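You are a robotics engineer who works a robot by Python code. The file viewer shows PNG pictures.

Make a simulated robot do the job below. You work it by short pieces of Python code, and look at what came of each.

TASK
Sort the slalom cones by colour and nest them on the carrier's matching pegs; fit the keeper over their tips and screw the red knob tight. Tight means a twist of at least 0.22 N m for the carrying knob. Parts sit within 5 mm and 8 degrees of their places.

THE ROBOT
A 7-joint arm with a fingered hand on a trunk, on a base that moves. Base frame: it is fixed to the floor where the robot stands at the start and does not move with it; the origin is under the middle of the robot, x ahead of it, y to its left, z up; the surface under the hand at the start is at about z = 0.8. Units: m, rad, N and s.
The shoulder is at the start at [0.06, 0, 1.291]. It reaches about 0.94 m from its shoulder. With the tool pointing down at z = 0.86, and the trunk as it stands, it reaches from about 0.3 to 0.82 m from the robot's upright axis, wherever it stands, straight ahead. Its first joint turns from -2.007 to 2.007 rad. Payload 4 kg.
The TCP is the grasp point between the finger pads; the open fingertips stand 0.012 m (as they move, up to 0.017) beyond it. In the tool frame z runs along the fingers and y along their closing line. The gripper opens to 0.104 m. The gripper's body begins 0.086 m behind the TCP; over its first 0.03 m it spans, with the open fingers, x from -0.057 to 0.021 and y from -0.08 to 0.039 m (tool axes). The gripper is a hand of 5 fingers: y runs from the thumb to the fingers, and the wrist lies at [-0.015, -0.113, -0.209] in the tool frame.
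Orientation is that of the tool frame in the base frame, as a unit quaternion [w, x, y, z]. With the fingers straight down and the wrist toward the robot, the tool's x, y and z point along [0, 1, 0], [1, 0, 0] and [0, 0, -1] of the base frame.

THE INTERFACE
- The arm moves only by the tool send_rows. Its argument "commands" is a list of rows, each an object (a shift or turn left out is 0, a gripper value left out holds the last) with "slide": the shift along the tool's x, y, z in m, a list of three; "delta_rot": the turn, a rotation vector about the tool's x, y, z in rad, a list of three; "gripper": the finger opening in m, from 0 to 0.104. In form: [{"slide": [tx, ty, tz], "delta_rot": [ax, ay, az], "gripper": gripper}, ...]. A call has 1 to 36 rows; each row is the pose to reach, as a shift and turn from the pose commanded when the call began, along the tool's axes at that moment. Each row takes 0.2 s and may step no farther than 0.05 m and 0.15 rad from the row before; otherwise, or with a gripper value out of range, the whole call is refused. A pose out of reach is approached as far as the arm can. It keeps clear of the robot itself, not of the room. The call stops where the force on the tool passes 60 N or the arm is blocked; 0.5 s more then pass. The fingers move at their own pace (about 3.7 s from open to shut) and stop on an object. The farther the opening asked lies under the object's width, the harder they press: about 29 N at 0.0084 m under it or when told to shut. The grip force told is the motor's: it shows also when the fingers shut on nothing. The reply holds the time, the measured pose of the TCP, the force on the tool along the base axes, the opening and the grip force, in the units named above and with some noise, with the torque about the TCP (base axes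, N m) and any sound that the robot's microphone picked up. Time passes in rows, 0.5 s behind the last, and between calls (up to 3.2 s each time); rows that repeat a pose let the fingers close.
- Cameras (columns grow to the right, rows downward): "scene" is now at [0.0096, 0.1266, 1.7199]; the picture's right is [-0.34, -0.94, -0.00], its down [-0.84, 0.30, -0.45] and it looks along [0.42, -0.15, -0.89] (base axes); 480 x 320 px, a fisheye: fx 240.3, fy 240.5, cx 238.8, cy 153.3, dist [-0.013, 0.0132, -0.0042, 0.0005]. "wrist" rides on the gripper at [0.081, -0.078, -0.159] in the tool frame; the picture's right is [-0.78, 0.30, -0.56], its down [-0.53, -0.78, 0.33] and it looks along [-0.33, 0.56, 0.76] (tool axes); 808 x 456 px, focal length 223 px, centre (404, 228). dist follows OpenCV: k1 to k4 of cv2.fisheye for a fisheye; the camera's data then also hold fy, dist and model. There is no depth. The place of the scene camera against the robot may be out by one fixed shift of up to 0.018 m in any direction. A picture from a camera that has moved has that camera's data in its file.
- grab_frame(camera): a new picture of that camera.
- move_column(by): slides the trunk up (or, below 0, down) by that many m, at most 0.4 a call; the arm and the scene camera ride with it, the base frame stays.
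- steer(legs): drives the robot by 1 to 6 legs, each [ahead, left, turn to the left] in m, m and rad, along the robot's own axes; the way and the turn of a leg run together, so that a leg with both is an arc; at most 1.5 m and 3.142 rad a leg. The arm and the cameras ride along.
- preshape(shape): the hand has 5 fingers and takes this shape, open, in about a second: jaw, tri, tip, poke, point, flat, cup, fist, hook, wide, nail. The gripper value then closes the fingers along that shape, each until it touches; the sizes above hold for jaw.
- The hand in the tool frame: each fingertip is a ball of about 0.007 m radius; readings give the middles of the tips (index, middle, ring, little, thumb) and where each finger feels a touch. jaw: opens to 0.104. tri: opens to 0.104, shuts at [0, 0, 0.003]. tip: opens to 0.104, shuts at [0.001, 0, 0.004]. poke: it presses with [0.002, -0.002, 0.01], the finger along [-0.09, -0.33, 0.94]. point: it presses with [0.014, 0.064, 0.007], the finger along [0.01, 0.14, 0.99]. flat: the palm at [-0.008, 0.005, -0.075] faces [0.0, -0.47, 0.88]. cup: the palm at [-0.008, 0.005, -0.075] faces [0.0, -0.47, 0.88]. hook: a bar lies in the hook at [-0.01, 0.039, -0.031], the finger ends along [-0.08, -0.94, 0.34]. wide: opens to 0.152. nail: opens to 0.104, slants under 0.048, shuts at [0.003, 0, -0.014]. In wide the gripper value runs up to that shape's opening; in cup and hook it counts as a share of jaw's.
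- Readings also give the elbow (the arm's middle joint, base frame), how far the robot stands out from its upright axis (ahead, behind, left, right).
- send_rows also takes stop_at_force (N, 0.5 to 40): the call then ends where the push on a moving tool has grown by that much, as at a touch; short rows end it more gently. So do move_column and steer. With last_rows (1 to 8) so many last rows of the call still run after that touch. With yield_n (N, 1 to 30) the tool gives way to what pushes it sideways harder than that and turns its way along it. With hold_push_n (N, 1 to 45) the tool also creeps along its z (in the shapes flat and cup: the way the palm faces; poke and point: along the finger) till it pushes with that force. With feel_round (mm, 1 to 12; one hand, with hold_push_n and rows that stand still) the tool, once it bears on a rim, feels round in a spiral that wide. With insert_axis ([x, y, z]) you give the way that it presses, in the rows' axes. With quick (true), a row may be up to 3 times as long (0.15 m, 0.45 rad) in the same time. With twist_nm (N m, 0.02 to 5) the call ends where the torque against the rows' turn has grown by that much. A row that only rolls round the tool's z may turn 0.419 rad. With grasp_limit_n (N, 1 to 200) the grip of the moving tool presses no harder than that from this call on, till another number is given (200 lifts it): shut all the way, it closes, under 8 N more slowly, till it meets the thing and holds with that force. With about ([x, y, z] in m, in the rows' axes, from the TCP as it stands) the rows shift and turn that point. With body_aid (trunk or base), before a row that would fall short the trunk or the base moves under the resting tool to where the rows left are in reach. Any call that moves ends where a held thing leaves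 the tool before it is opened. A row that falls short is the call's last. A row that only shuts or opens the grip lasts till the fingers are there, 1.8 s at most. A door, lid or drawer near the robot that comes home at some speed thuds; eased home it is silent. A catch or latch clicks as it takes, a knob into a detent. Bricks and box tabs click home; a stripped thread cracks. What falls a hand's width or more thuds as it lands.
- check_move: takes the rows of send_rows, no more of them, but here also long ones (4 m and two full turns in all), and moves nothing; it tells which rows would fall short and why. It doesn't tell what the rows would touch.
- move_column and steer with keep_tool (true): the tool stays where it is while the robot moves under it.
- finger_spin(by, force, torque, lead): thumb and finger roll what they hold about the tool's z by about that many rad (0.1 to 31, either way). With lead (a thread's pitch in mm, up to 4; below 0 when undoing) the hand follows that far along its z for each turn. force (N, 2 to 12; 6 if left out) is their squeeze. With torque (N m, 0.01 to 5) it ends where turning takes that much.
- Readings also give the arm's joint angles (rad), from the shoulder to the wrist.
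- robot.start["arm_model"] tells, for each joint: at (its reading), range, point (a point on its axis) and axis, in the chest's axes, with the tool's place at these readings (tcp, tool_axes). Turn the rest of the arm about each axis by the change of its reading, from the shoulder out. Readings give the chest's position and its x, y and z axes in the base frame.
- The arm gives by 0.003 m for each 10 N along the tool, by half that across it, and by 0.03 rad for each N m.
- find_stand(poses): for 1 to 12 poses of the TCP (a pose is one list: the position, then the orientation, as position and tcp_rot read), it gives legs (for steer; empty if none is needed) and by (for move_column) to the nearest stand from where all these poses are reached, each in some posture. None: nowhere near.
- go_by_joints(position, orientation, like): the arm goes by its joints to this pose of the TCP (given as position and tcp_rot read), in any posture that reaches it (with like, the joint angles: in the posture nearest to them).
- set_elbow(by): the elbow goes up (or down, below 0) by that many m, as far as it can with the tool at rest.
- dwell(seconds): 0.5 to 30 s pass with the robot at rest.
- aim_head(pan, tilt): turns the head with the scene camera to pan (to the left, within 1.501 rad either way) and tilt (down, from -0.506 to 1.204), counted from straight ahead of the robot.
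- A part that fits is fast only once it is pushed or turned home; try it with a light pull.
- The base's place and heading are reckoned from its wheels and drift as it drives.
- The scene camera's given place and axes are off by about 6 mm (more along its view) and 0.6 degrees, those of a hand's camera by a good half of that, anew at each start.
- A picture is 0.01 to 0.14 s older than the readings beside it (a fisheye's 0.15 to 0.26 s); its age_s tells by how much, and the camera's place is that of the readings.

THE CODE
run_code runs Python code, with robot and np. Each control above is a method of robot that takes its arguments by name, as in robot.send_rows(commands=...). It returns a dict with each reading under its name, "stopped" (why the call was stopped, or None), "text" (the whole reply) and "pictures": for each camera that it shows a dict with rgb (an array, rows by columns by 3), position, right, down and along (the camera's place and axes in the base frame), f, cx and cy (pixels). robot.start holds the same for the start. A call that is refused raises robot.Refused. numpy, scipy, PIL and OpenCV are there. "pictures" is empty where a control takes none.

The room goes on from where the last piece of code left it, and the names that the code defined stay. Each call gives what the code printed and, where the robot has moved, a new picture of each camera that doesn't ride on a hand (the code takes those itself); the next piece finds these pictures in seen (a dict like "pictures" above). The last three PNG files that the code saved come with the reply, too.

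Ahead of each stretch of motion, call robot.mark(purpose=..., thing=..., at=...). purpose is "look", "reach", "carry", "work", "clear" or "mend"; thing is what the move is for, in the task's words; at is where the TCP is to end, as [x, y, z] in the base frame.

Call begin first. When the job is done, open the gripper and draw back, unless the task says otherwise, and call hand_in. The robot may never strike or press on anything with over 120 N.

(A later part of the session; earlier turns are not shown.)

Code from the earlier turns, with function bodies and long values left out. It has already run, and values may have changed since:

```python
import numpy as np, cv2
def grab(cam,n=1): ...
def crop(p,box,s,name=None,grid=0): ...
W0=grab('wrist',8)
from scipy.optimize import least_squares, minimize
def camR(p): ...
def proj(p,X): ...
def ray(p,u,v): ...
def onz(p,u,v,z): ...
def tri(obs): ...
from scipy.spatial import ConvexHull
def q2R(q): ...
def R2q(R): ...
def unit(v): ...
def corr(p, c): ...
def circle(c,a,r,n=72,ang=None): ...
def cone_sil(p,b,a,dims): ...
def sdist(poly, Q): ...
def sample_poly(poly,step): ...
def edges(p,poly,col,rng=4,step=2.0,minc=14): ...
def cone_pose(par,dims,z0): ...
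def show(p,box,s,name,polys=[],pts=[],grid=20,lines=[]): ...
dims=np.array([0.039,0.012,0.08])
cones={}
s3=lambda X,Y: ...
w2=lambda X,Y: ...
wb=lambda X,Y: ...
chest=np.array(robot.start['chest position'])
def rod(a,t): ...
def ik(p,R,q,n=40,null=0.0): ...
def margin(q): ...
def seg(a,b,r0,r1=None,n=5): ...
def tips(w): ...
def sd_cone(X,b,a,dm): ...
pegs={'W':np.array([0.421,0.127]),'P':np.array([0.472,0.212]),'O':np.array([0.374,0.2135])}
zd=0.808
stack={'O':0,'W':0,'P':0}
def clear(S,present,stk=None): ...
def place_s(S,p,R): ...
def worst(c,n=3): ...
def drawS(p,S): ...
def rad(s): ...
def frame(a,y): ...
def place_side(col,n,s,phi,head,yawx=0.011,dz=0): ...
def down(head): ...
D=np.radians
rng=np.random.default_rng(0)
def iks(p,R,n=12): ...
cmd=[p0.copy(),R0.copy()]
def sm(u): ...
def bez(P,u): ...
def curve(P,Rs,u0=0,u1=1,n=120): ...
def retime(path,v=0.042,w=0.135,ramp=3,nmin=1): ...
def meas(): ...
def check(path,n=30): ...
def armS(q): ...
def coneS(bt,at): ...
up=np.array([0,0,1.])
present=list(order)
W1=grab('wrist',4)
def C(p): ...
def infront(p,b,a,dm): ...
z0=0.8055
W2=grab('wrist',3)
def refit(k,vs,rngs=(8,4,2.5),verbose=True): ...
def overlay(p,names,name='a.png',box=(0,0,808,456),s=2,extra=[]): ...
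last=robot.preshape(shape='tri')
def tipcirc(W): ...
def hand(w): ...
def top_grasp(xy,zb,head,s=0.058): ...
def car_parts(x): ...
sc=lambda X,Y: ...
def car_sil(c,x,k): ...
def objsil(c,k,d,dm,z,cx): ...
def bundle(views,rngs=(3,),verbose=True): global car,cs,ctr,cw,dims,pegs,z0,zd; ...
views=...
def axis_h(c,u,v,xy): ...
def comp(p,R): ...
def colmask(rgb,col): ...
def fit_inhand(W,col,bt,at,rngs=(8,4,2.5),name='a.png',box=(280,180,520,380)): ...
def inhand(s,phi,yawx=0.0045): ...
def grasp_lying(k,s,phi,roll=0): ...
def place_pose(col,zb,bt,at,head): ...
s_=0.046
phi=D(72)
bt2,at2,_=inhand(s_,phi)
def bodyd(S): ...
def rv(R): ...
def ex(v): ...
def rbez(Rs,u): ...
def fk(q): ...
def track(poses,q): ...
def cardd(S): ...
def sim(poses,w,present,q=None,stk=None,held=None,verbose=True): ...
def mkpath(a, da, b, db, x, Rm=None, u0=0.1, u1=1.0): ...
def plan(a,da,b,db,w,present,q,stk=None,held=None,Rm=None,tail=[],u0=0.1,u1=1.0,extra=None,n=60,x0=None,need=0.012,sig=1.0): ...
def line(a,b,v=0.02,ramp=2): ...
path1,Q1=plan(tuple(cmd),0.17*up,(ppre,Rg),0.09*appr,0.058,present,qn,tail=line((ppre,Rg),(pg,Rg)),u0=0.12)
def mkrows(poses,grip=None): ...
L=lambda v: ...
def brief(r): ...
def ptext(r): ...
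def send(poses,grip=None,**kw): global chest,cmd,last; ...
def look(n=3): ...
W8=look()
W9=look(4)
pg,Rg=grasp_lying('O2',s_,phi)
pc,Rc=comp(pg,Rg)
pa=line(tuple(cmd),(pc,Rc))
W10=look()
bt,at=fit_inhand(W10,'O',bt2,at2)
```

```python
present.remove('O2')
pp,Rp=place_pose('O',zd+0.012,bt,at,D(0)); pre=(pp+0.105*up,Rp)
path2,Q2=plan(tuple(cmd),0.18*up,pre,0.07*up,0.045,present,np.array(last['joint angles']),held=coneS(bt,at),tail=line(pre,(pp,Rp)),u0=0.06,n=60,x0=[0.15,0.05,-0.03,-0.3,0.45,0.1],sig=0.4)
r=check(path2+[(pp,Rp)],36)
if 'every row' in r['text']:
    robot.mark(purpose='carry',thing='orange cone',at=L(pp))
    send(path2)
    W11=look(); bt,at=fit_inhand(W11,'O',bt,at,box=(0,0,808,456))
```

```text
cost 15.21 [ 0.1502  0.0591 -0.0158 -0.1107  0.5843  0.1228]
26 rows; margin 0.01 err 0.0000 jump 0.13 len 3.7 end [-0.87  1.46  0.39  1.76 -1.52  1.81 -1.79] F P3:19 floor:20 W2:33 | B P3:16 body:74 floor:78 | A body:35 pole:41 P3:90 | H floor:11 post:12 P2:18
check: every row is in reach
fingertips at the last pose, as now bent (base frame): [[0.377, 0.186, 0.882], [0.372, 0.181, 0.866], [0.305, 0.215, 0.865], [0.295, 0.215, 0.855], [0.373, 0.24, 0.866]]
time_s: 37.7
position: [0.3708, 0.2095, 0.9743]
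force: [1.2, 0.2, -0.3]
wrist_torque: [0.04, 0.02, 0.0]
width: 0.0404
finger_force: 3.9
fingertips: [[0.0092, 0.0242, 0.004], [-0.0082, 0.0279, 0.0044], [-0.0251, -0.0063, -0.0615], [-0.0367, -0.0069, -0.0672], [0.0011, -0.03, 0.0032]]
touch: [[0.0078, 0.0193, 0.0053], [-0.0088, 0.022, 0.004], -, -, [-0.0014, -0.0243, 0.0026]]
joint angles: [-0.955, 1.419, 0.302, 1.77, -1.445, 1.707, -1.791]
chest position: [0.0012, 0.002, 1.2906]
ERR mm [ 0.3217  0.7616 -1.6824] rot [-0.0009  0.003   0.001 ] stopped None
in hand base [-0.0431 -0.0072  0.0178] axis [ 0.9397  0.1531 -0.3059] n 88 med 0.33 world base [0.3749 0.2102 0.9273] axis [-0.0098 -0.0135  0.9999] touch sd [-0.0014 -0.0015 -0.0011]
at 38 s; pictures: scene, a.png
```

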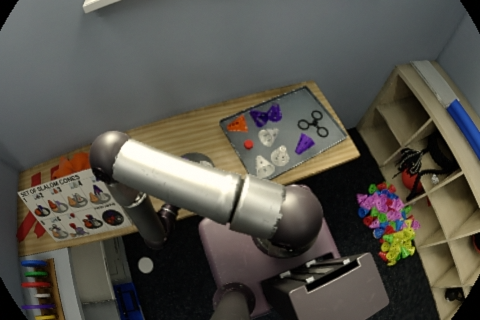

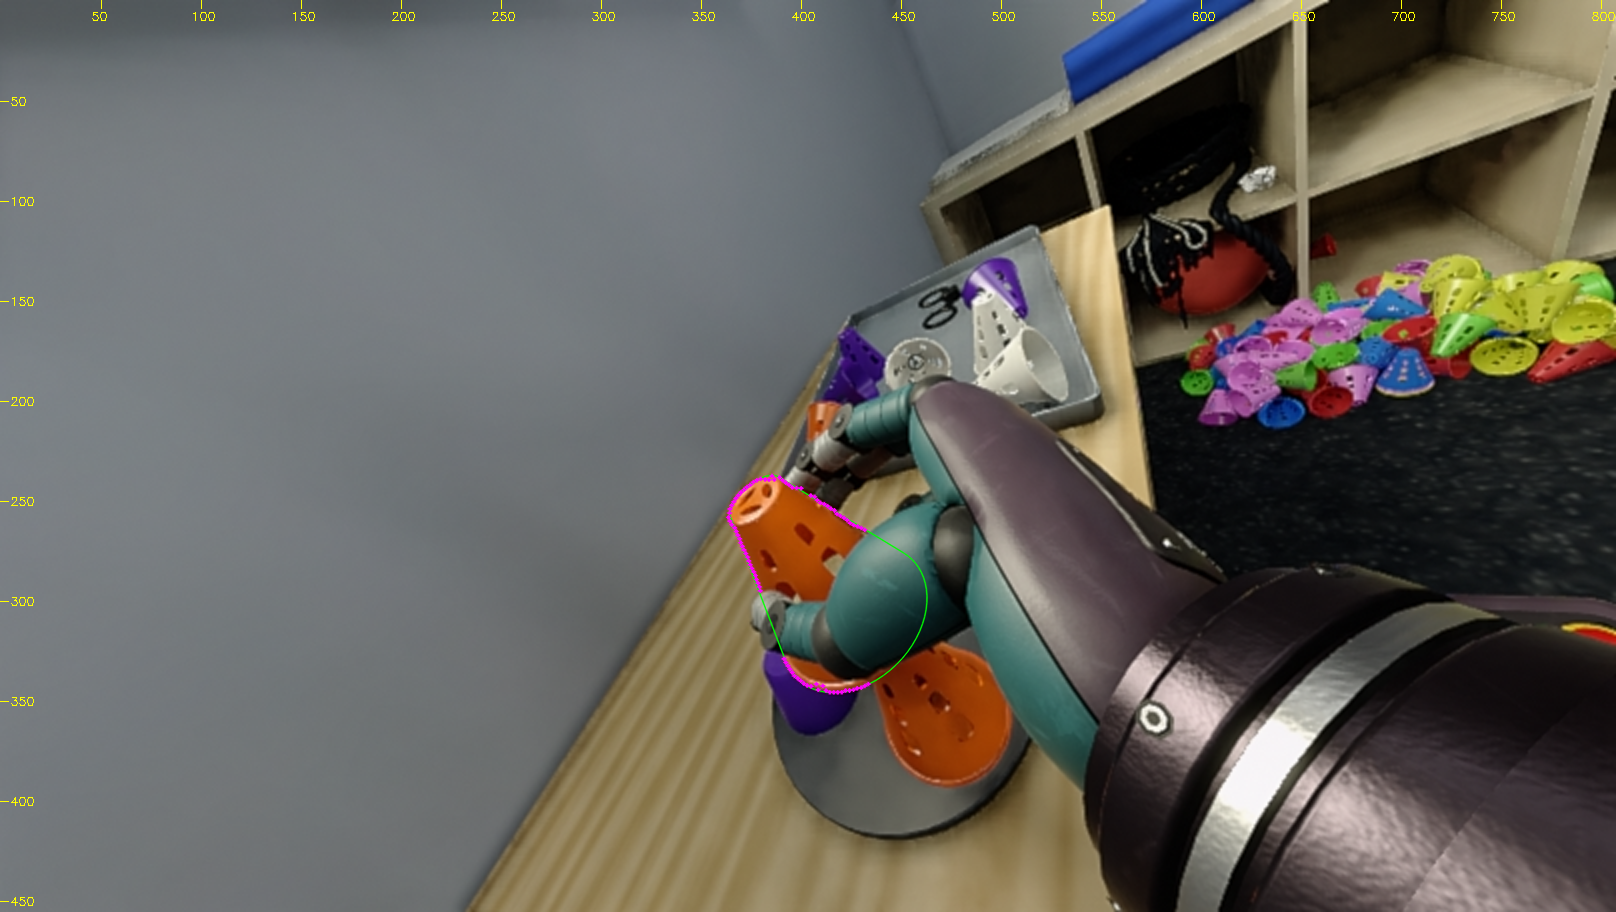

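```python
def lower(col,zb,bt,at,head,v=0.022):
    pp,Rp=place_pose(col,zb,bt,at,head); pc,Rc=comp(pp,Rp); h=cmd[0][2]-pc[2]
    return retime(curve([cmd[0],pc+0.7*h*up,pc+0.4*h*up,pc],[cmd[1],Rc],0,0.5,n=30),v=v,ramp=2)
pa=lower('O',0.824,bt,at,D(0))
sim(pa,0.056,present,stk={'O':None,'W':0,'P':0})
send(pa)
W12=look(); bt,at=fit_inhand(W12,'O',bt,at,name='b.png')
robot.mark(purpose='clear',thing='orange cone',at=L(cmd[0]))
send([tuple(cmd)],0.058)
W13=look(); b_,a_=fit_inhand(W13,'O',bt,at)
```

```text
7 rows; margin 0.32 err 0.0000 jump 0.06 len 0.5 end [-1.09  1.69  0.16  1.49 -1.37  1.57 -1.82] F disc:27 floor:31 post:32 | B floor:41 disc:50 body:74 | A pole:25 floor:56 body:73
time_s: 39.7
position: [0.3713, 0.2102, 0.8739]
force: [-0.3, 0.1, 0.3]
wrist_torque: [0.03, 0.02, 0.0]
width: 0.0404
finger_force: 4.1
fingertips: [[0.0092, 0.0242, 0.004], [-0.0082, 0.0279, 0.0044], [-0.0251, -0.0063, -0.0615], [-0.0369, -0.0071, -0.0682], [0.0, -0.0296, 0.0026]]
touch: [[0.0081, 0.0193, 0.0049], [-0.0083, 0.0229, 0.0041], -, -, [-0.002, -0.0246, 0.0032]]
joint angles: [-0.998, 1.698, 0.253, 1.489, -1.48, 1.669, -1.812]
chest position: [0.0016, 0.0033, 1.2905]
ERR mm [0.4542 2.2401 1.1547] rot [-0.0034  0.0003  0.0017] stopped None
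in hand base [-0.0449 -0.0105  0.0081] axis [ 0.9552  0.1253 -0.2681] n 108 med 0.58 world base [0.3652 0.2135 0.8276] axis [0.038  0.0305 0.9988] touch sd [ 0.0051  0.0038 -0.0044]
time_s: 41.2
position: [0.3712, 0.2103, 0.8741]
force: [-0.3, 0.3, -1.4]
mean force: [-0.06, -0.03, 0.04]
wrist_torque: [0.0, 0.02, 0.04]
width: 0.0585
finger_force: 0.0
fingertips: [[0.0087, 0.0365, 0.0046], [-0.0077, 0.0355, 0.0042], [-0.0251, -0.0071, -0.0549], [-0.0374, -0.0087, -0.062], [0.0003, -0.0375, 0.0028]]
joint angles: [-0.998, 1.698, 0.255, 1.489, -1.48, 1.669, -1.812]
chest position: [0.0016, 0.0033, 1.2905]
ERR mm [0.3542 2.3401 1.3547] rot [-0.0034  0.0003  0.0017] stopped None
in hand base [-0.0493 -0.0096  0.0132] axis [ 0.9495  0.1457 -0.2779] n 103 med 0.35 world base [0.3686 0.2119 0.8223] axis [0.0269 0.0099 0.9996] touch sd None
at 41 s; pictures: scene, b.png, a.png
```

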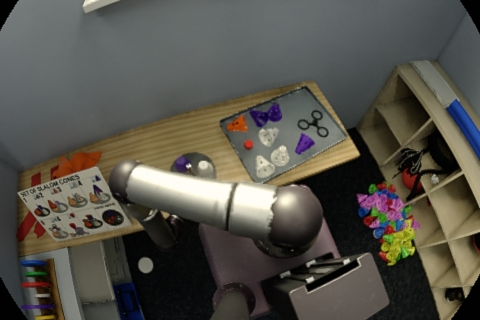

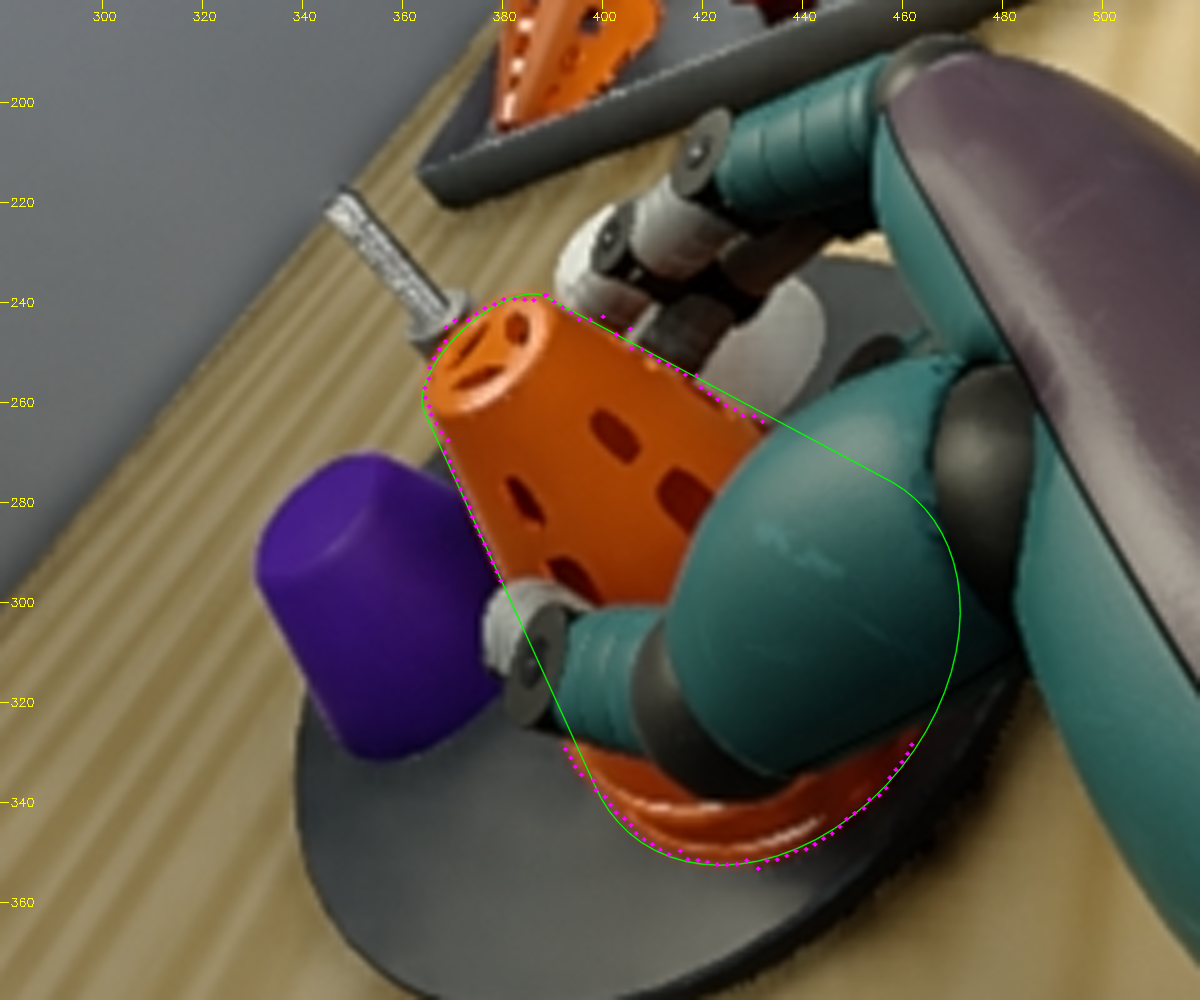

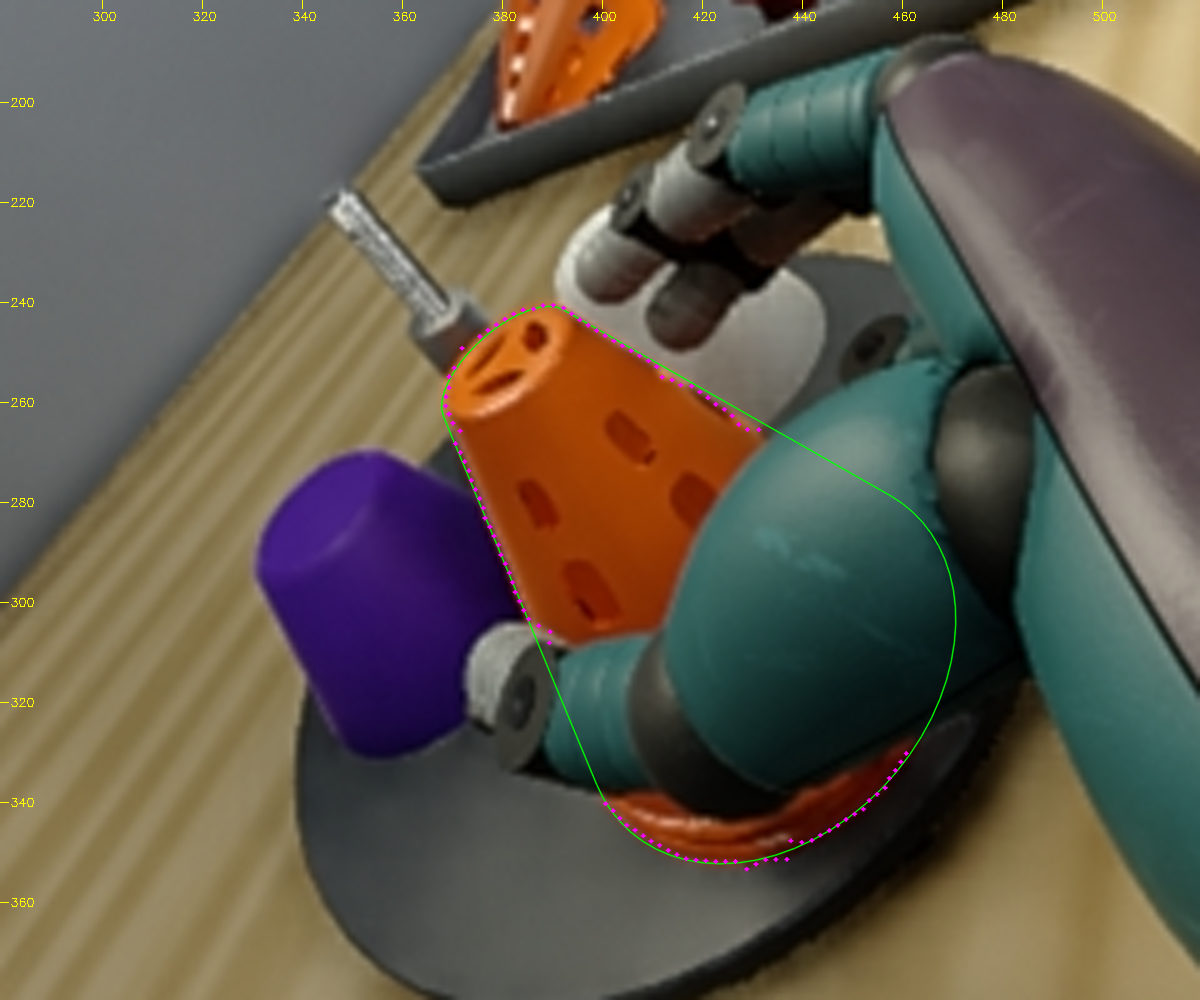

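```python
stack['O']=2; pitch=0.009
def stackfit(W,col,zt,name=None,box=(280,180,520,380),free=True):
    c=C(W); x=np.array([0.811,zt,0,0]); 
    def sil(x):
        xy=pegs[col]+x[2:4]; return cone_sil(c,np.r_[xy,x[0]],up,dims),cone_sil(c,np.r_[xy,x[1]],up,dims)
    for rg in(5,2.5):
        A,B=sil(x); P=np.vstack([A,B]); e=edges(W,P[ConvexHull(P).vertices],col,rng=rg)
        def f(x):
            A,B=sil(x); return np.r_[np.minimum(sdist(A,e),sdist(B,e))+0.1,np.tile(x[2:4]/0.002,6)]
        s=least_squares(f,x,loss='cauchy',f_scale=0.7,x_scale='jac'); x=s.x
    print('stack',col,x,'n',len(e),'med %.2f'%np.median(abs(s.fun)))
    if name: show(W,box,5,name,sil(x),[e])
stackfit(W13,'O',0.82)
for z in (0.822,0.826):
    print(z,[onz(C(W),X/2-.5,Y/2-.5,z)[:2] for W,X,Y in((W1,0,44),(W1,400,301),(W1,780,530),(W2,65,0),(W2,600,338),(W0,505,179),(W0,660,271))])
print('corner',tri([(C(W13),363.3,213.5),(C(W0),247.5,87.9)]))
print('foot',[onz(C(W),X/2-.5,Y/2-.5,z0)[:2] for W,X,Y in((W1,0,72),(W1,400,322),(W2,25,0),(W2,600,358))])
crop(W0,(225,75,335,175),10,'a.png',10)
```

```text
stack O [ 0.8125  0.8195  0.0005 -0.    ] n 101 med 0.21
0.822 [array([ 0.6365, -0.0488]), array([ 0.6574, -0.2119]), array([ 0.7003, -0.4668]), array([ 0.6348, -0.1134]), array([ 0.6738, -0.304 ]), array([ 0.6331, -0.0049]), array([ 0.6642, -0.1855])]
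0.826 [array([ 0.6352, -0.0534]), array([ 0.6558, -0.2142]), array([ 0.698 , -0.4654]), array([ 0.633 , -0.1183]), array([ 0.6712, -0.3052]), array([ 0.6295, -0.0072]), array([ 0.6603, -0.1863])]
corner (array([ 0.6217, -0.0023,  0.8275]), [array([-0.4, -0.1]), array([-0.1,  0.4])])
foot [array([ 0.6322, -0.0423]), array([ 0.6546, -0.2123]), array([ 0.6329, -0.0918]), array([ 0.6753, -0.3069])]
at 41 s; pictures: a.png
```

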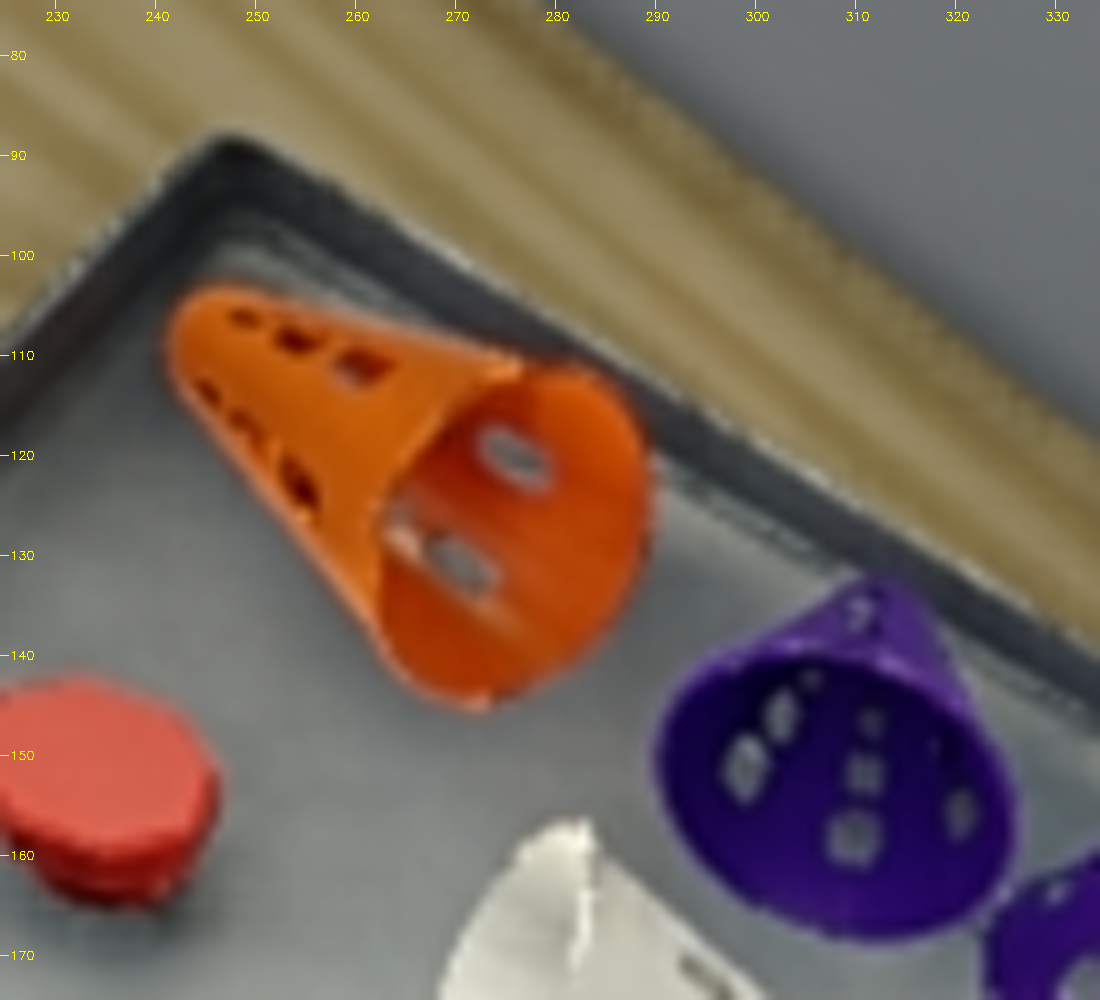

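```python
tray=np.array([[0.625,0.0],[0.280,-0.049],[0.350,-0.54],[0.697,-0.49]])
pitch=0.008
for k,pres in (('O1',[x for x in present if x!='O1']),('P1',[])):
  for s in (0.04,0.046):
    for phi in (72,78):
        for roll in (-24,-16,-8):
            p,R=grasp_lying(k,s,D(phi),D(roll)); F,B=hand(2*rad(s)+0.012)
            print(k,s,phi,roll,'F',worst(clear(place_s(F,p,R),pres)),'| B',worst(clear(place_s(B,p,R),pres)))
```

```text
O1 0.04 72 -24 F floor:2 rim:9 knob:38 | B pegW:4 disc:38 floor:42
O1 0.04 72 -16 F floor:7 rim:12 knob:42 | B pegW:25 rim:49 post:55
O1 0.04 72 -8 F rim:8 floor:12 knob:45 | B pegW:48 rim:49 post:65
O1 0.04 78 -24 F floor:2 rim:13 knob:34 | B pegW:13 disc:54 rim:54
O1 0.04 78 -16 F floor:7 rim:12 knob:40 | B pegW:36 rim:55 post:59
O1 0.04 78 -8 F rim:9 floor:12 knob:44 | B rim:55 pegW:59 post:69
O1 0.046 72 -24 F floor:1 rim:4 knob:42 | B pegW:2 disc:36 floor:41
O1 0.046 72 -16 F floor:6 rim:11 knob:46 | B pegW:24 rim:48 post:51
O1 0.046 72 -8 F rim:7 floor:11 knob:50 | B rim:47 pegW:47 pegP:60
O1 0.046 78 -24 F floor:1 rim:8 knob:39 | B pegW:10 post:50 disc:52
O1 0.046 78 -16 F floor:6 rim:11 knob:44 | B pegW:33 rim:53 post:55
O1 0.046 78 -8 F rim:8 floor:10 knob:48 | B rim:52 pegW:57 post:66
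P1 0.04 72 -24 F floor:2 rim:23 wall:80 | B wall:27 floor:42 rim:49
P1 0.04 72 -16 F floor:7 rim:21 wall:77 | B wall:17 rim:49 floor:60
P1 0.04 72 -8 F floor:12 rim:18 wall:75 | B wall:7 rim:49 floor:71
P1 0.04 78 -24 F floor:2 rim:25 wall:86 | B wall:39 rim:54 floor:58
P1 0.04 78 -16 F floor:7 rim:23 wall:83 | B wall:28 rim:55 floor:77
P1 0.04 78 -8 F floor:12 rim:20 wall:80 | B wall:17 rim:54 floor:76
P1 0.046 72 -24 F floor:1 rim:18 wall:75 | B wall:22 floor:41 rim:47
P1 0.046 72 -16 F floor:6 rim:16 wall:72 | B wall:12 rim:48 floor:59
P1 0.046 72 -8 F floor:11 rim:12 wall:69 | B wall:2 rim:47 floor:69
P1 0.046 78 -24 F floor:1 rim:19 wall:80 | B wall:34 rim:52 floor:56
P1 0.046 78 -16 F floor:6 rim:17 wall:77 | B wall:23 rim:53 floor:75
P1 0.046 78 -8 F floor:10 rim:15 wall:75 | B wall:13 rim:52 floor:74
at 41 s; pictures: none, as the robot has not moved
```

```python
qnow=lambda:np.array(last['joint angles'])
G={}
def plan_reach(k,s,phi,roll,col,head,lift=0.17*up,Rm=None,Rm2=None,n=80,u0=0.14,x0=None,x1=None,extra=None):
    pg,Rg=grasp_lying(k,s,D(phi),D(roll)); appr=unit(-Rg[:,2]+1.0*up); ppre=pg+0.065*appr
    rest=[x for x in present if x!=k]
    p1,Q1=plan(tuple(cmd),lift,(ppre,Rg),0.09*up,0.06,present,qnow(),tail=line((ppre,Rg),(pg,Rg)),u0=u0,Rm=Rm,n=n,x0=x0,extra=extra)
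    bt,at,_=inhand(s,D(phi),0.008); pp,Rp=place_pose(col,0.8125+pitch*stack[col]+0.003,bt,at,D(head)); pre=(pp+0.105*up,Rp)
    p2,Q2=plan((pg,Rg),0.18*up,pre,0.07*up,0.045,rest,Q1[-1],held=coneS(bt,at),tail=line(pre,(pp,Rp)),u0=0.06,Rm=Rm2,n=n,x0=x1)
    st=dict(stack); st[col]=None; sim(line(pre,(pp,Rp)),0.056,rest,Q2[len(p2)-1],st)
    r=check(p1+[(pg,Rg)]+p2+[(pp,Rp)],36)
    G.update(k=k,s=s,phi=phi,roll=roll,col=col,head=head,p1=p1,pg=pg,x2=plan.x,Rm2=Rm2,Q1=Q1,Q2=Q2,ok='every row' in r['text'])
NAME={'O':'orange','W':'white','P':'purple'}
def do_reach(w=0.062):
    robot.mark(purpose='reach',thing='lying %s cone'%NAME[G['col']],at=L(G['pg']))
    send(G['p1'],w); W=look(4); G['Wpre']=W; print(cones[G['k']]); refit(G['k'],[W],(5,2.5)); overlay(W,present,extra=tipcirc(W))
    pg,Rg=grasp_lying(G['k'],G['s'],D(G['phi']),D(G['roll'])); pc,Rc=comp(pg,Rg); G['pa']=line(tuple(cmd),(pc,Rc)); G['w']=w
    sim(G['pa'],w,present); check(G['pa'])
plan_reach('O1',0.045,75,-12,'O',8)
```

```text
cost 7.77 [ 0.1051  0.0638 -0.203   1.0075  0.0221 -0.2453]
21 rows; margin 0.23 err 0.0001 jump 0.17 len 3.1 end [-0.97  1.64 -0.88  1.75 -2.63  0.23 -2.73] F pegO:9 post:13 O1:38 | B pegO:47 post:51 floor:53 | A pole:31 body:52 floor:67
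cost 12.28 [ 0.2721 -0.0196 -0.0082  0.543  -1.2575  0.0651]
22 rows; margin 0.18 err 0.0000 jump 0.13 len 2.9 end [-1.34  1.38 -0.06  1.87 -1.29  1.35 -1.75] F rim:21 floor:21 knob:51 | B body:43 pegW:50 post:58 | A pole:8 body:41 post:60 | H floor:12 rim:16 post:18
7 rows; margin 0.61 err 0.0000 jump 0.06 len 0.4 end [-1.33  1.68 -0.05  1.58 -1.29  1.36 -1.73] F post:27 disc:34 floor:38 | B floor:45 disc:50 body:51 | A pole:8 body:51 floor:63
check: every row is in reach
fingertips at the last pose, as now bent (base frame): [[0.382, 0.177, 0.894], [0.378, 0.174, 0.878], [0.311, 0.208, 0.871], [0.301, 0.207, 0.861], [0.369, 0.247, 0.876]]
at 41 s; pictures: scene
```

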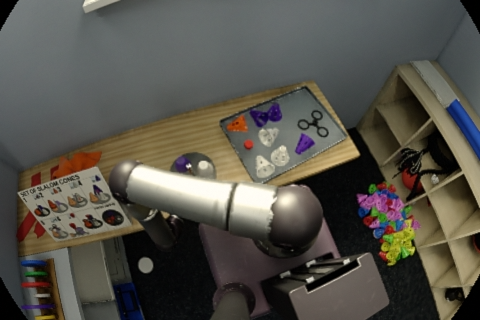

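```python
def coneS(bt,at):
    X=np.vstack([circle(bt,at,dims[0],16),circle(bt+at*dims[2],at,dims[1],6),circle(bt,at,dims[0]*.55,8),circle(bt+at*0.04,at,0.0255,8),[bt]]); return np.c_[X,np.zeros(len(X))]
def sim(poses,w,present,q=None,stk=None,held=None,verbose=True,infl=False):
    q=qnow() if q is None else q; F,B=hand(w)
    Q,em=track(poses,q); mm=min(margin(x) for x in Q); dQ=np.abs(np.diff(np.vstack([q,Q]),axis=0))
    dn=[poses[0]]
    for a,b in zip(poses[:-1],poses[1:]): dn+=[((a[0]+b[0])/2,rbez([a[1],b[1]],.5)),b]
    inf=[np.array([0,0,0,np.clip(min(0.25*(np.linalg.norm(p-dn[0][0])-0.04),0.25*np.linalg.norm(p-dn[-1][0])),0,0.03) if infl else 0]) for p,R in dn]
    pl=lambda S:np.vstack([place_s(S,p,R)+i for (p,R),i in zip(dn,inf)])
    parts={'F':pl(F),'B':pl(B),'A':np.vstack([armS(x)[1:] for x in Q])}
    if held is not None: parts['H']=pl(held)
    m={}
    for n,S in parts.items():
        m[n]=clear(S,present,stk); m[n]['card']=cardd(S)
        if n in 'AB': m[n]['pole'],m[n]['body']=bodyd(S)
    if verbose: print(len(poses),'rows; margin %.2f err %.4f jump %.2f len %.1f'%(mm,em,dQ.max(),np.linalg.norm(dQ,axis=1).sum()),'end',np.round(Q[-1],2),' | '.join(n+' '+worst(c) for n,c in m.items()))
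    sim.info=dict(m=m,mm=mm,em=em,jump=dQ.max(),len=np.linalg.norm(dQ,axis=1).sum())
    return Q
def plan(a,da,b,db,w,present,q,stk=None,held=None,Rm=None,tail=[],u0=0.1,u1=1.0,extra=None,n=60,x0=None,need=0.012,sig=1.0):
    def cost(x):
        pa=mkpath(a,da,b,db,x,Rm,u0,u1); Q=sim(pa,w,present,q,stk,held,False,True); I=sim.info; mm=I['mm']; em=I['em']
        if tail:
            Qt,e2=track(tail,Q[-1]); mm=min(mm,min(margin(x) for x in Qt)); em=max(em,e2); Q=np.vstack([Q,Qt])
        c=0.12*len(pa)+0.4*I['len']+15*max(0,0.25-mm)+300*max(0,em-0.001)+20*max(0,I['jump']-0.22)+3*max(0,len(pa)-36)+0.8*x[3:6]@x[3:6]+15*x[:3]@x[:3]
        for nme,d in I['m'].items():
            for k,v in d.items(): c+=(50 if k in('pole','body') else 150)*max(0,(0.025 if k in('pole','body') else 0.04 if nme=='A' else 0.022 if nme=='B' else need)-v)
        return c+(extra(Q) if extra else 0)
    best=np.zeros(6) if x0 is None else np.array(x0,float); cb=cost(best); sg=np.array([.1,.1,.07,.4,.4,.4])*sig
    for i in range(n):
        x=best+rng.normal(size=6)*sg*(1-0.8*i/n); c=cost(x)
        if c<cb: best,cb=x,c
    pa=mkpath(a,da,b,db,best,Rm,u0,u1); print('cost %.2f'%cb,best); Q=sim(pa,w,present,q,stk,held); plan.x=best
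    if tail: Q=np.vstack([Q,track(tail,Q[-1])[0]])
    return pa,Q
plan_reach('O1',0.045,75,-12,'O',3,n=120)
print(np.round(G['Q1'][::3],2)); print(np.round(G['Q2'][::3],2))
```

```text
cost 4.82 [ 0.1153  0.026  -0.0414  0.4283 -0.5044  0.0026]
21 rows; margin 0.25 err 0.0000 jump 0.12 len 2.9 end [-0.97  1.64 -0.88  1.75 -2.61  0.23 -2.75] F pegO:9 post:26 O1:38 | B floor:52 pegO:54 body:54 | A pole:31 body:52 floor:66
cost 7.36 [ 0.1913  0.132  -0.0013  0.4219 -0.7797  0.1871]
20 rows; margin 0.18 err 0.0000 jump 0.14 len 2.8 end [-1.42  1.38 -0.15  1.82 -1.12  1.29 -1.85] F rim:21 floor:21 knob:51 | B pegW:49 body:52 post:57 | A pole:-0 body:45 post:86 | H floor:12 rim:15 post:18
7 rows; margin 0.54 err 0.0000 jump 0.06 len 0.4 end [-1.37  1.68 -0.1   1.53 -1.14  1.33 -1.82] F post:30 disc:34 floor:38 | B floor:45 disc:51 body:65 | A pole:3 floor:60 body:66
check: every row is in reach
fingertips at the last pose, as now bent (base frame): [[0.379, 0.176, 0.894], [0.375, 0.174, 0.878], [0.311, 0.213, 0.871], [0.302, 0.213, 0.861], [0.372, 0.247, 0.876]]
[[-1.01  1.67  0.24  1.53 -1.46  1.65 -1.8 ]
 [-0.97  1.43  0.14  1.78 -1.49  1.56 -1.85]
 [-0.87  1.34 -0.13  1.95 -1.83  1.34 -2.04]
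 [-0.83  1.33 -0.35  2.01 -2.13  1.11 -2.24]
 [-0.82  1.34 -0.54  2.   -2.35  0.87 -2.44]
 [-0.86  1.41 -0.7   1.93 -2.5   0.61 -2.62]
 [-0.93  1.56 -0.84  1.81 -2.59  0.33 -2.75]
 [-0.97  1.67 -0.88  1.73 -2.62  0.23 -2.73]
 [-0.94  1.81 -0.88  1.63 -2.58  0.23 -2.66]]
[[-0.94  1.8  -0.89  1.64 -2.61  0.23 -2.64]
 [-0.94  1.55 -0.85  1.84 -2.68  0.43 -2.57]
 [-1.    1.44 -0.79  1.97 -2.55  0.67 -2.37]
 [-1.12  1.44 -0.71  2.02 -2.26  0.85 -2.18]
 [-1.26  1.45 -0.58  1.99 -1.86  0.99 -2.07]
 [-1.39  1.39 -0.38  1.92 -1.43  1.18 -1.99]
 [-1.43  1.36 -0.17  1.84 -1.13  1.29 -1.87]
 [-1.4   1.45 -0.13  1.76 -1.13  1.3  -1.84]
 [-1.38  1.61 -0.11  1.6  -1.14  1.32 -1.82]]
at 41 s; pictures: scene
```

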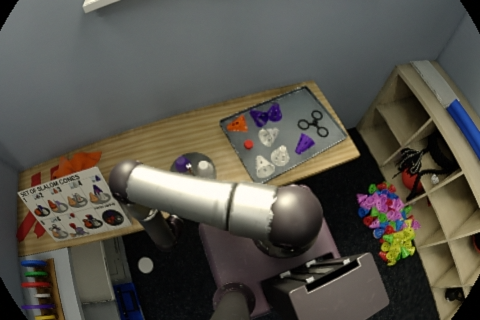

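```python
do_reach(0.06)
```

```text
time_s: 45.9
position: [0.5708, -0.035, 0.8915]
force: [-0.1, -0.3, -0.1]
wrist_torque: [0.01, 0.03, -0.03]
width: 0.0594
finger_force: 0.1
fingertips: [[0.0087, 0.0365, 0.0046], [-0.0071, 0.0367, 0.0033], [-0.0251, -0.0071, -0.0549], [-0.0374, -0.0073, -0.0624], [-0.0003, -0.0373, 0.0028]]
joint angles: [-0.96, 1.618, -0.862, 1.751, -2.55, 0.232, -2.831]
chest position: [0.0007, 0.0023, 1.2892]
ERR mm [0.8464 1.1759 0.0041] rot [ 0.0009  0.0043 -0.001 ] stopped None
[ 0.5655 -0.1019  1.3749]
O1 [ 0.5634 -0.0983  1.3727] n 114 med 0.3620948720178774
5 rows; margin 0.21 err 0.0000 jump 0.06 len 0.3 end [-0.95  1.84 -0.88  1.62 -2.55  0.22 -2.67] F O1:4 floor:8 rim:11 | B pegW:38 O1:45 post:49 | A pole:34 body:40 post:76
check: every row is in reach
fingertips at the last pose, as now bent (base frame): [[0.608, -0.049, 0.828], [0.607, -0.063, 0.837], [0.554, -0.04, 0.887], [0.551, -0.046, 0.899], [0.534, -0.052, 0.821]]
at 46 s; pictures: scene, a.png
```

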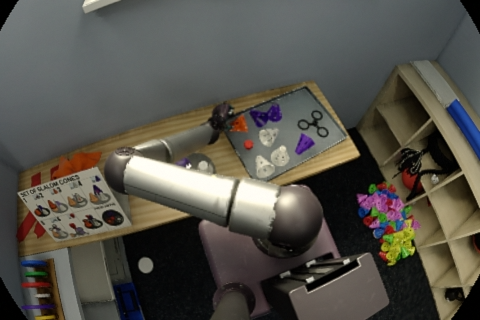

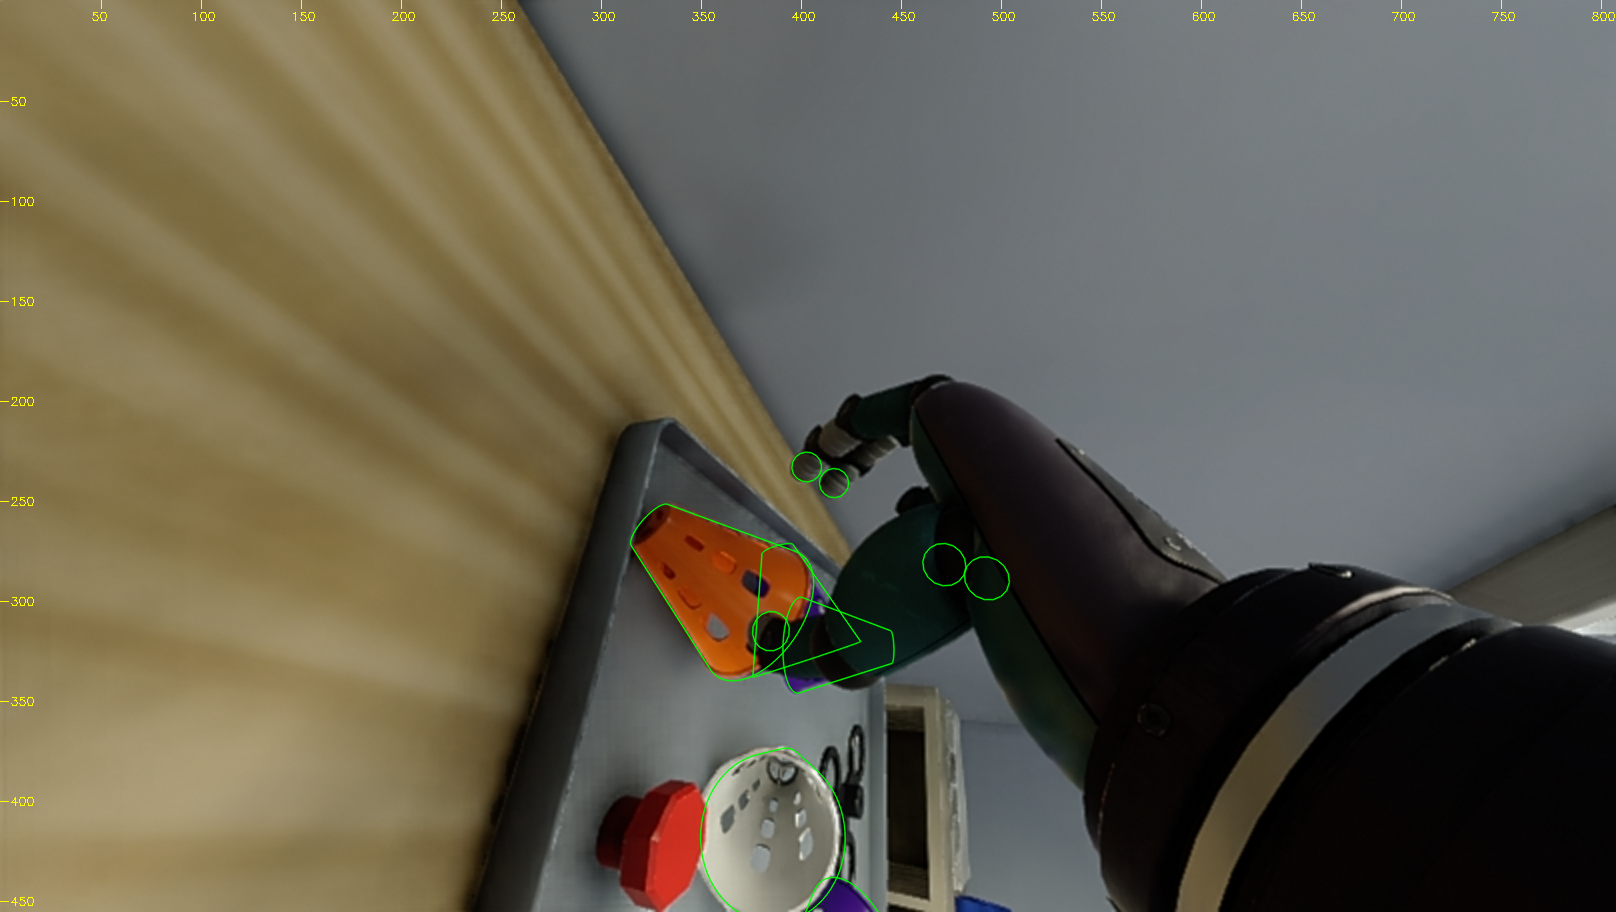

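```python
WO1=G['Wpre']
def do_grasp():
    pa=G['pa']; wc=2*rad(G['s'])-0.0078
    send(pa+[pa[-1]]*2,[G['w']]*len(pa)+[wc]*2,grasp_limit_n=4)
    b0,a0,_=inhand(G['s'],D(G['phi']),0.007); W=look(); G['Wg']=W
    G['bt'],G['at']=fit_inhand(W,G['col'],b0,a0); print('planned',b0,a0)
do_grasp()
```

```text
time_s: 48.7
position: [0.5715, -0.0519, 0.8304]
force: [0.2, 0.6, -0.5]
mean force: [-0.05, -0.16, 0.25]
wrist_torque: [0.03, 0.02, 0.03]
width: 0.0412
finger_force: 4.3
fingertips: [[0.0076, 0.0251, 0.0041], [-0.0086, 0.0269, 0.0038], [-0.0245, -0.0075, -0.0615], [-0.0365, -0.0074, -0.0669], [0.0, -0.0292, 0.0026]]
touch: [[0.0073, 0.0192, 0.0031], [-0.0091, 0.0221, 0.0065], -, -, [-0.0024, -0.0231, 0.0043]]
joint angles: [-0.941, 1.812, -0.86, 1.621, -2.454, 0.237, -2.791]
chest position: [0.0007, 0.0023, 1.2892]
ERR mm [0.6567 1.4203 0.7896] rot [-0.003   0.0002 -0.0035] stopped None
in hand base [-0.0497 -0.0061  0.0228] axis [ 0.9468  0.103  -0.305 ] n 58 med 0.34 world base [ 0.5606 -0.1052  0.8387] axis [ 0.2082  0.9414 -0.2654] touch sd [ 0.0011  0.0005 -0.0001]
planned [-0.0465 -0.0053  0.0162] [ 0.9588  0.1176 -0.2586]
at 49 s; pictures: scene, a.png
```

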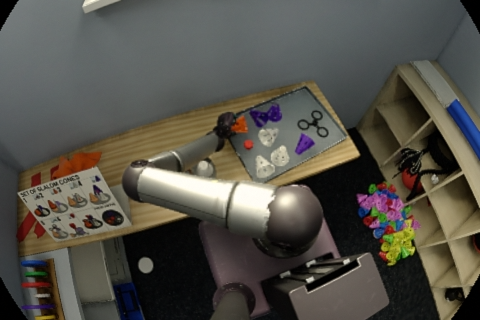

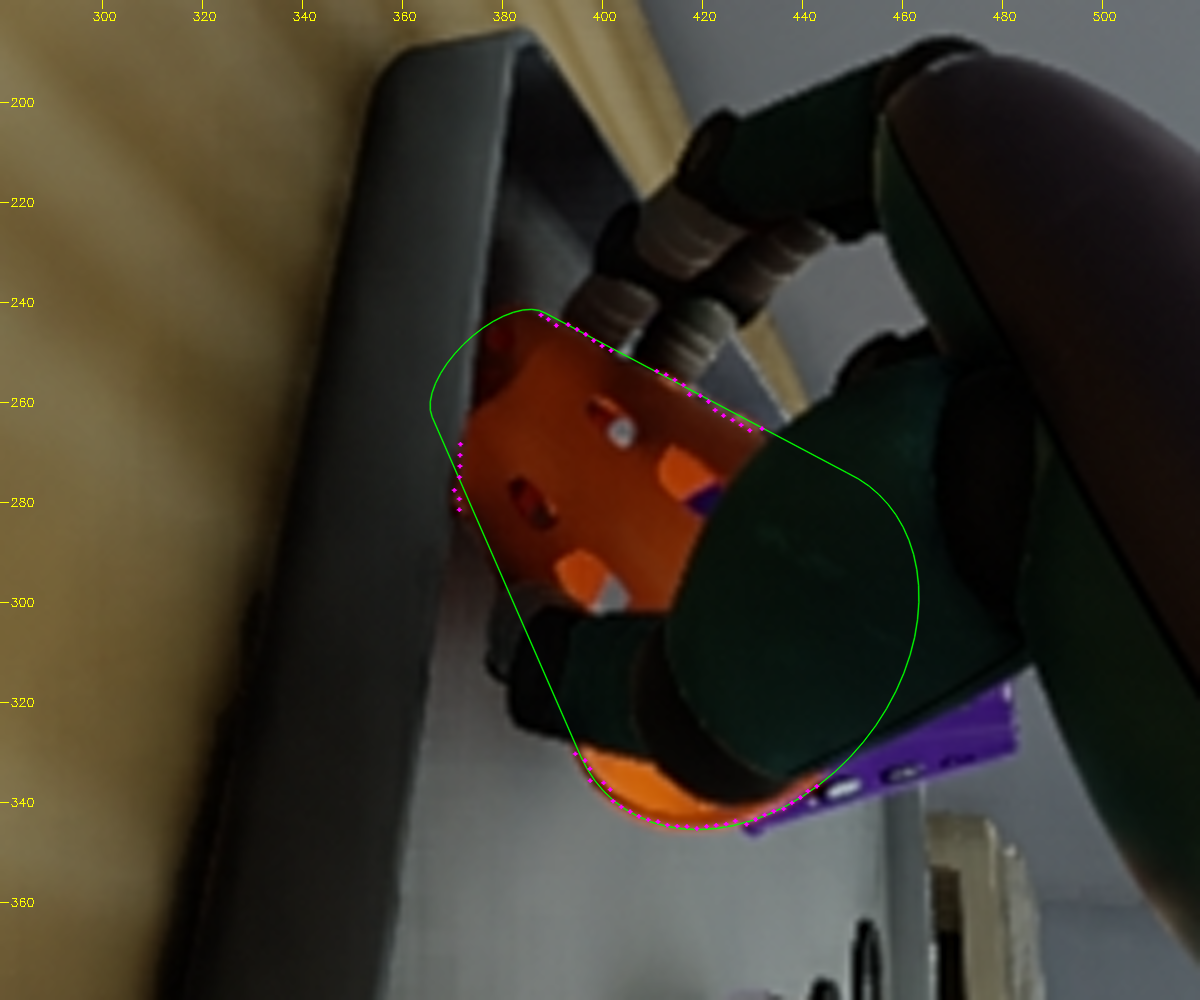

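```python
ZB=0.812
def do_carry(n=50,lift=0.18*up,u0=0.06,Rm='same'):
    k,col=G['k'],G['col']
    if k in present: present.remove(k)
    pp,Rp=place_pose(col,ZB+pitch*stack[col]+0.002,G['bt'],G['at'],D(G['head'])); pre=(np.r_[pp[:2],pp[2]+0.113-pitch*stack[col]],Rp)
    p2,Q2=plan(tuple(cmd),lift,pre,0.07*up,0.045,present,qnow(),held=coneS(G['bt'],G['at']),tail=line(pre,(pp,Rp)),u0=u0,n=n,x0=G['x2'],sig=0.3,Rm=G['Rm2'])
    r=check(p2+[(pp,Rp)],36); G['p2']=p2
    if 'every row' in r['text'] and min(v for n_,d in sim.info['m'].items() for k_,v in d.items() if k_ not in('pole','body'))>0.004:
        robot.mark(purpose='carry',thing=NAME[col]+' cone',at=L(pp))
        send(p2); W=look(); G['Wc']=W; G['bt'],G['at']=fit_inhand(W,col,G['bt'],G['at'],box=(0,0,808,456))
        G['pl']=lower(col,ZB+pitch*stack[col]+0.002,G['bt'],G['at'],D(G['head'])); st=dict(stack); st[col]=None
        sim(G['pl'],0.056,present,stk=st,held=coneS(G['bt'],G['at']))
G['bt']=np.array([-0.047,-0.0058,0.0185]); G['at']=unit([0.955,0.11,-0.275])
do_carry()
```

```text
cost 6.72 [ 0.1985  0.0946 -0.0155  0.3212 -0.7156  0.1328]
20 rows; margin 0.24 err 0.0000 jump 0.14 len 2.8 end [-1.44  1.39 -0.17  1.81 -1.1   1.24 -1.86] F floor:21 rim:22 knob:50 | B pegW:47 body:52 post:54 | A pole:-4 body:44 post:86 | H floor:10 post:13 rim:13
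check: every row is in reach
fingertips at the last pose, as now bent (base frame): [[0.377, 0.186, 0.89], [0.373, 0.182, 0.875], [0.305, 0.212, 0.874], [0.296, 0.211, 0.864], [0.371, 0.239, 0.877]]
time_s: 53.3
position: [0.3705, 0.2101, 0.9783]
force: [0.1, 0.6, -0.6]
wrist_torque: [0.0, 0.0, 0.04]
width: 0.041
finger_force: 3.7
fingertips: [[0.0086, 0.0236, 0.004], [-0.0086, 0.0269, 0.0038], [-0.0256, -0.0056, -0.062], [-0.0359, -0.0073, -0.0669], [0.0, -0.0292, 0.0026]]
touch: [[0.0066, 0.0191, 0.0036], [-0.0087, 0.0223, 0.0058], -, -, [-0.0017, -0.0241, 0.0043]]
joint angles: [-1.344, 1.379, -0.077, 1.803, -1.183, 1.333, -1.822]
chest position: [0.0006, 0.0032, 1.2911]
ERR mm [0.4525 1.8561 0.6832] rot [-0.0056  0.0009 -0.0017] stopped None
in hand base [-0.046  -0.0071  0.0195] axis [ 0.9517  0.1295 -0.2783] n 83 med 0.29 world base [0.3764 0.2117 0.9282] axis [-0.0022 -0.0143  0.9999] touch sd [-0.0005 -0.0001 -0.0008]
7 rows; margin 0.61 err 0.0000 jump 0.05 len 0.4 end [-1.32  1.67 -0.05  1.55 -1.19  1.35 -1.79] F disc:32 post:33 floor:36 | B floor:44 disc:53 body:62 | A pole:7 body:62 floor:63 | H post:11 disc:20 floor:24
at 53 s; pictures: scene, a.png
```

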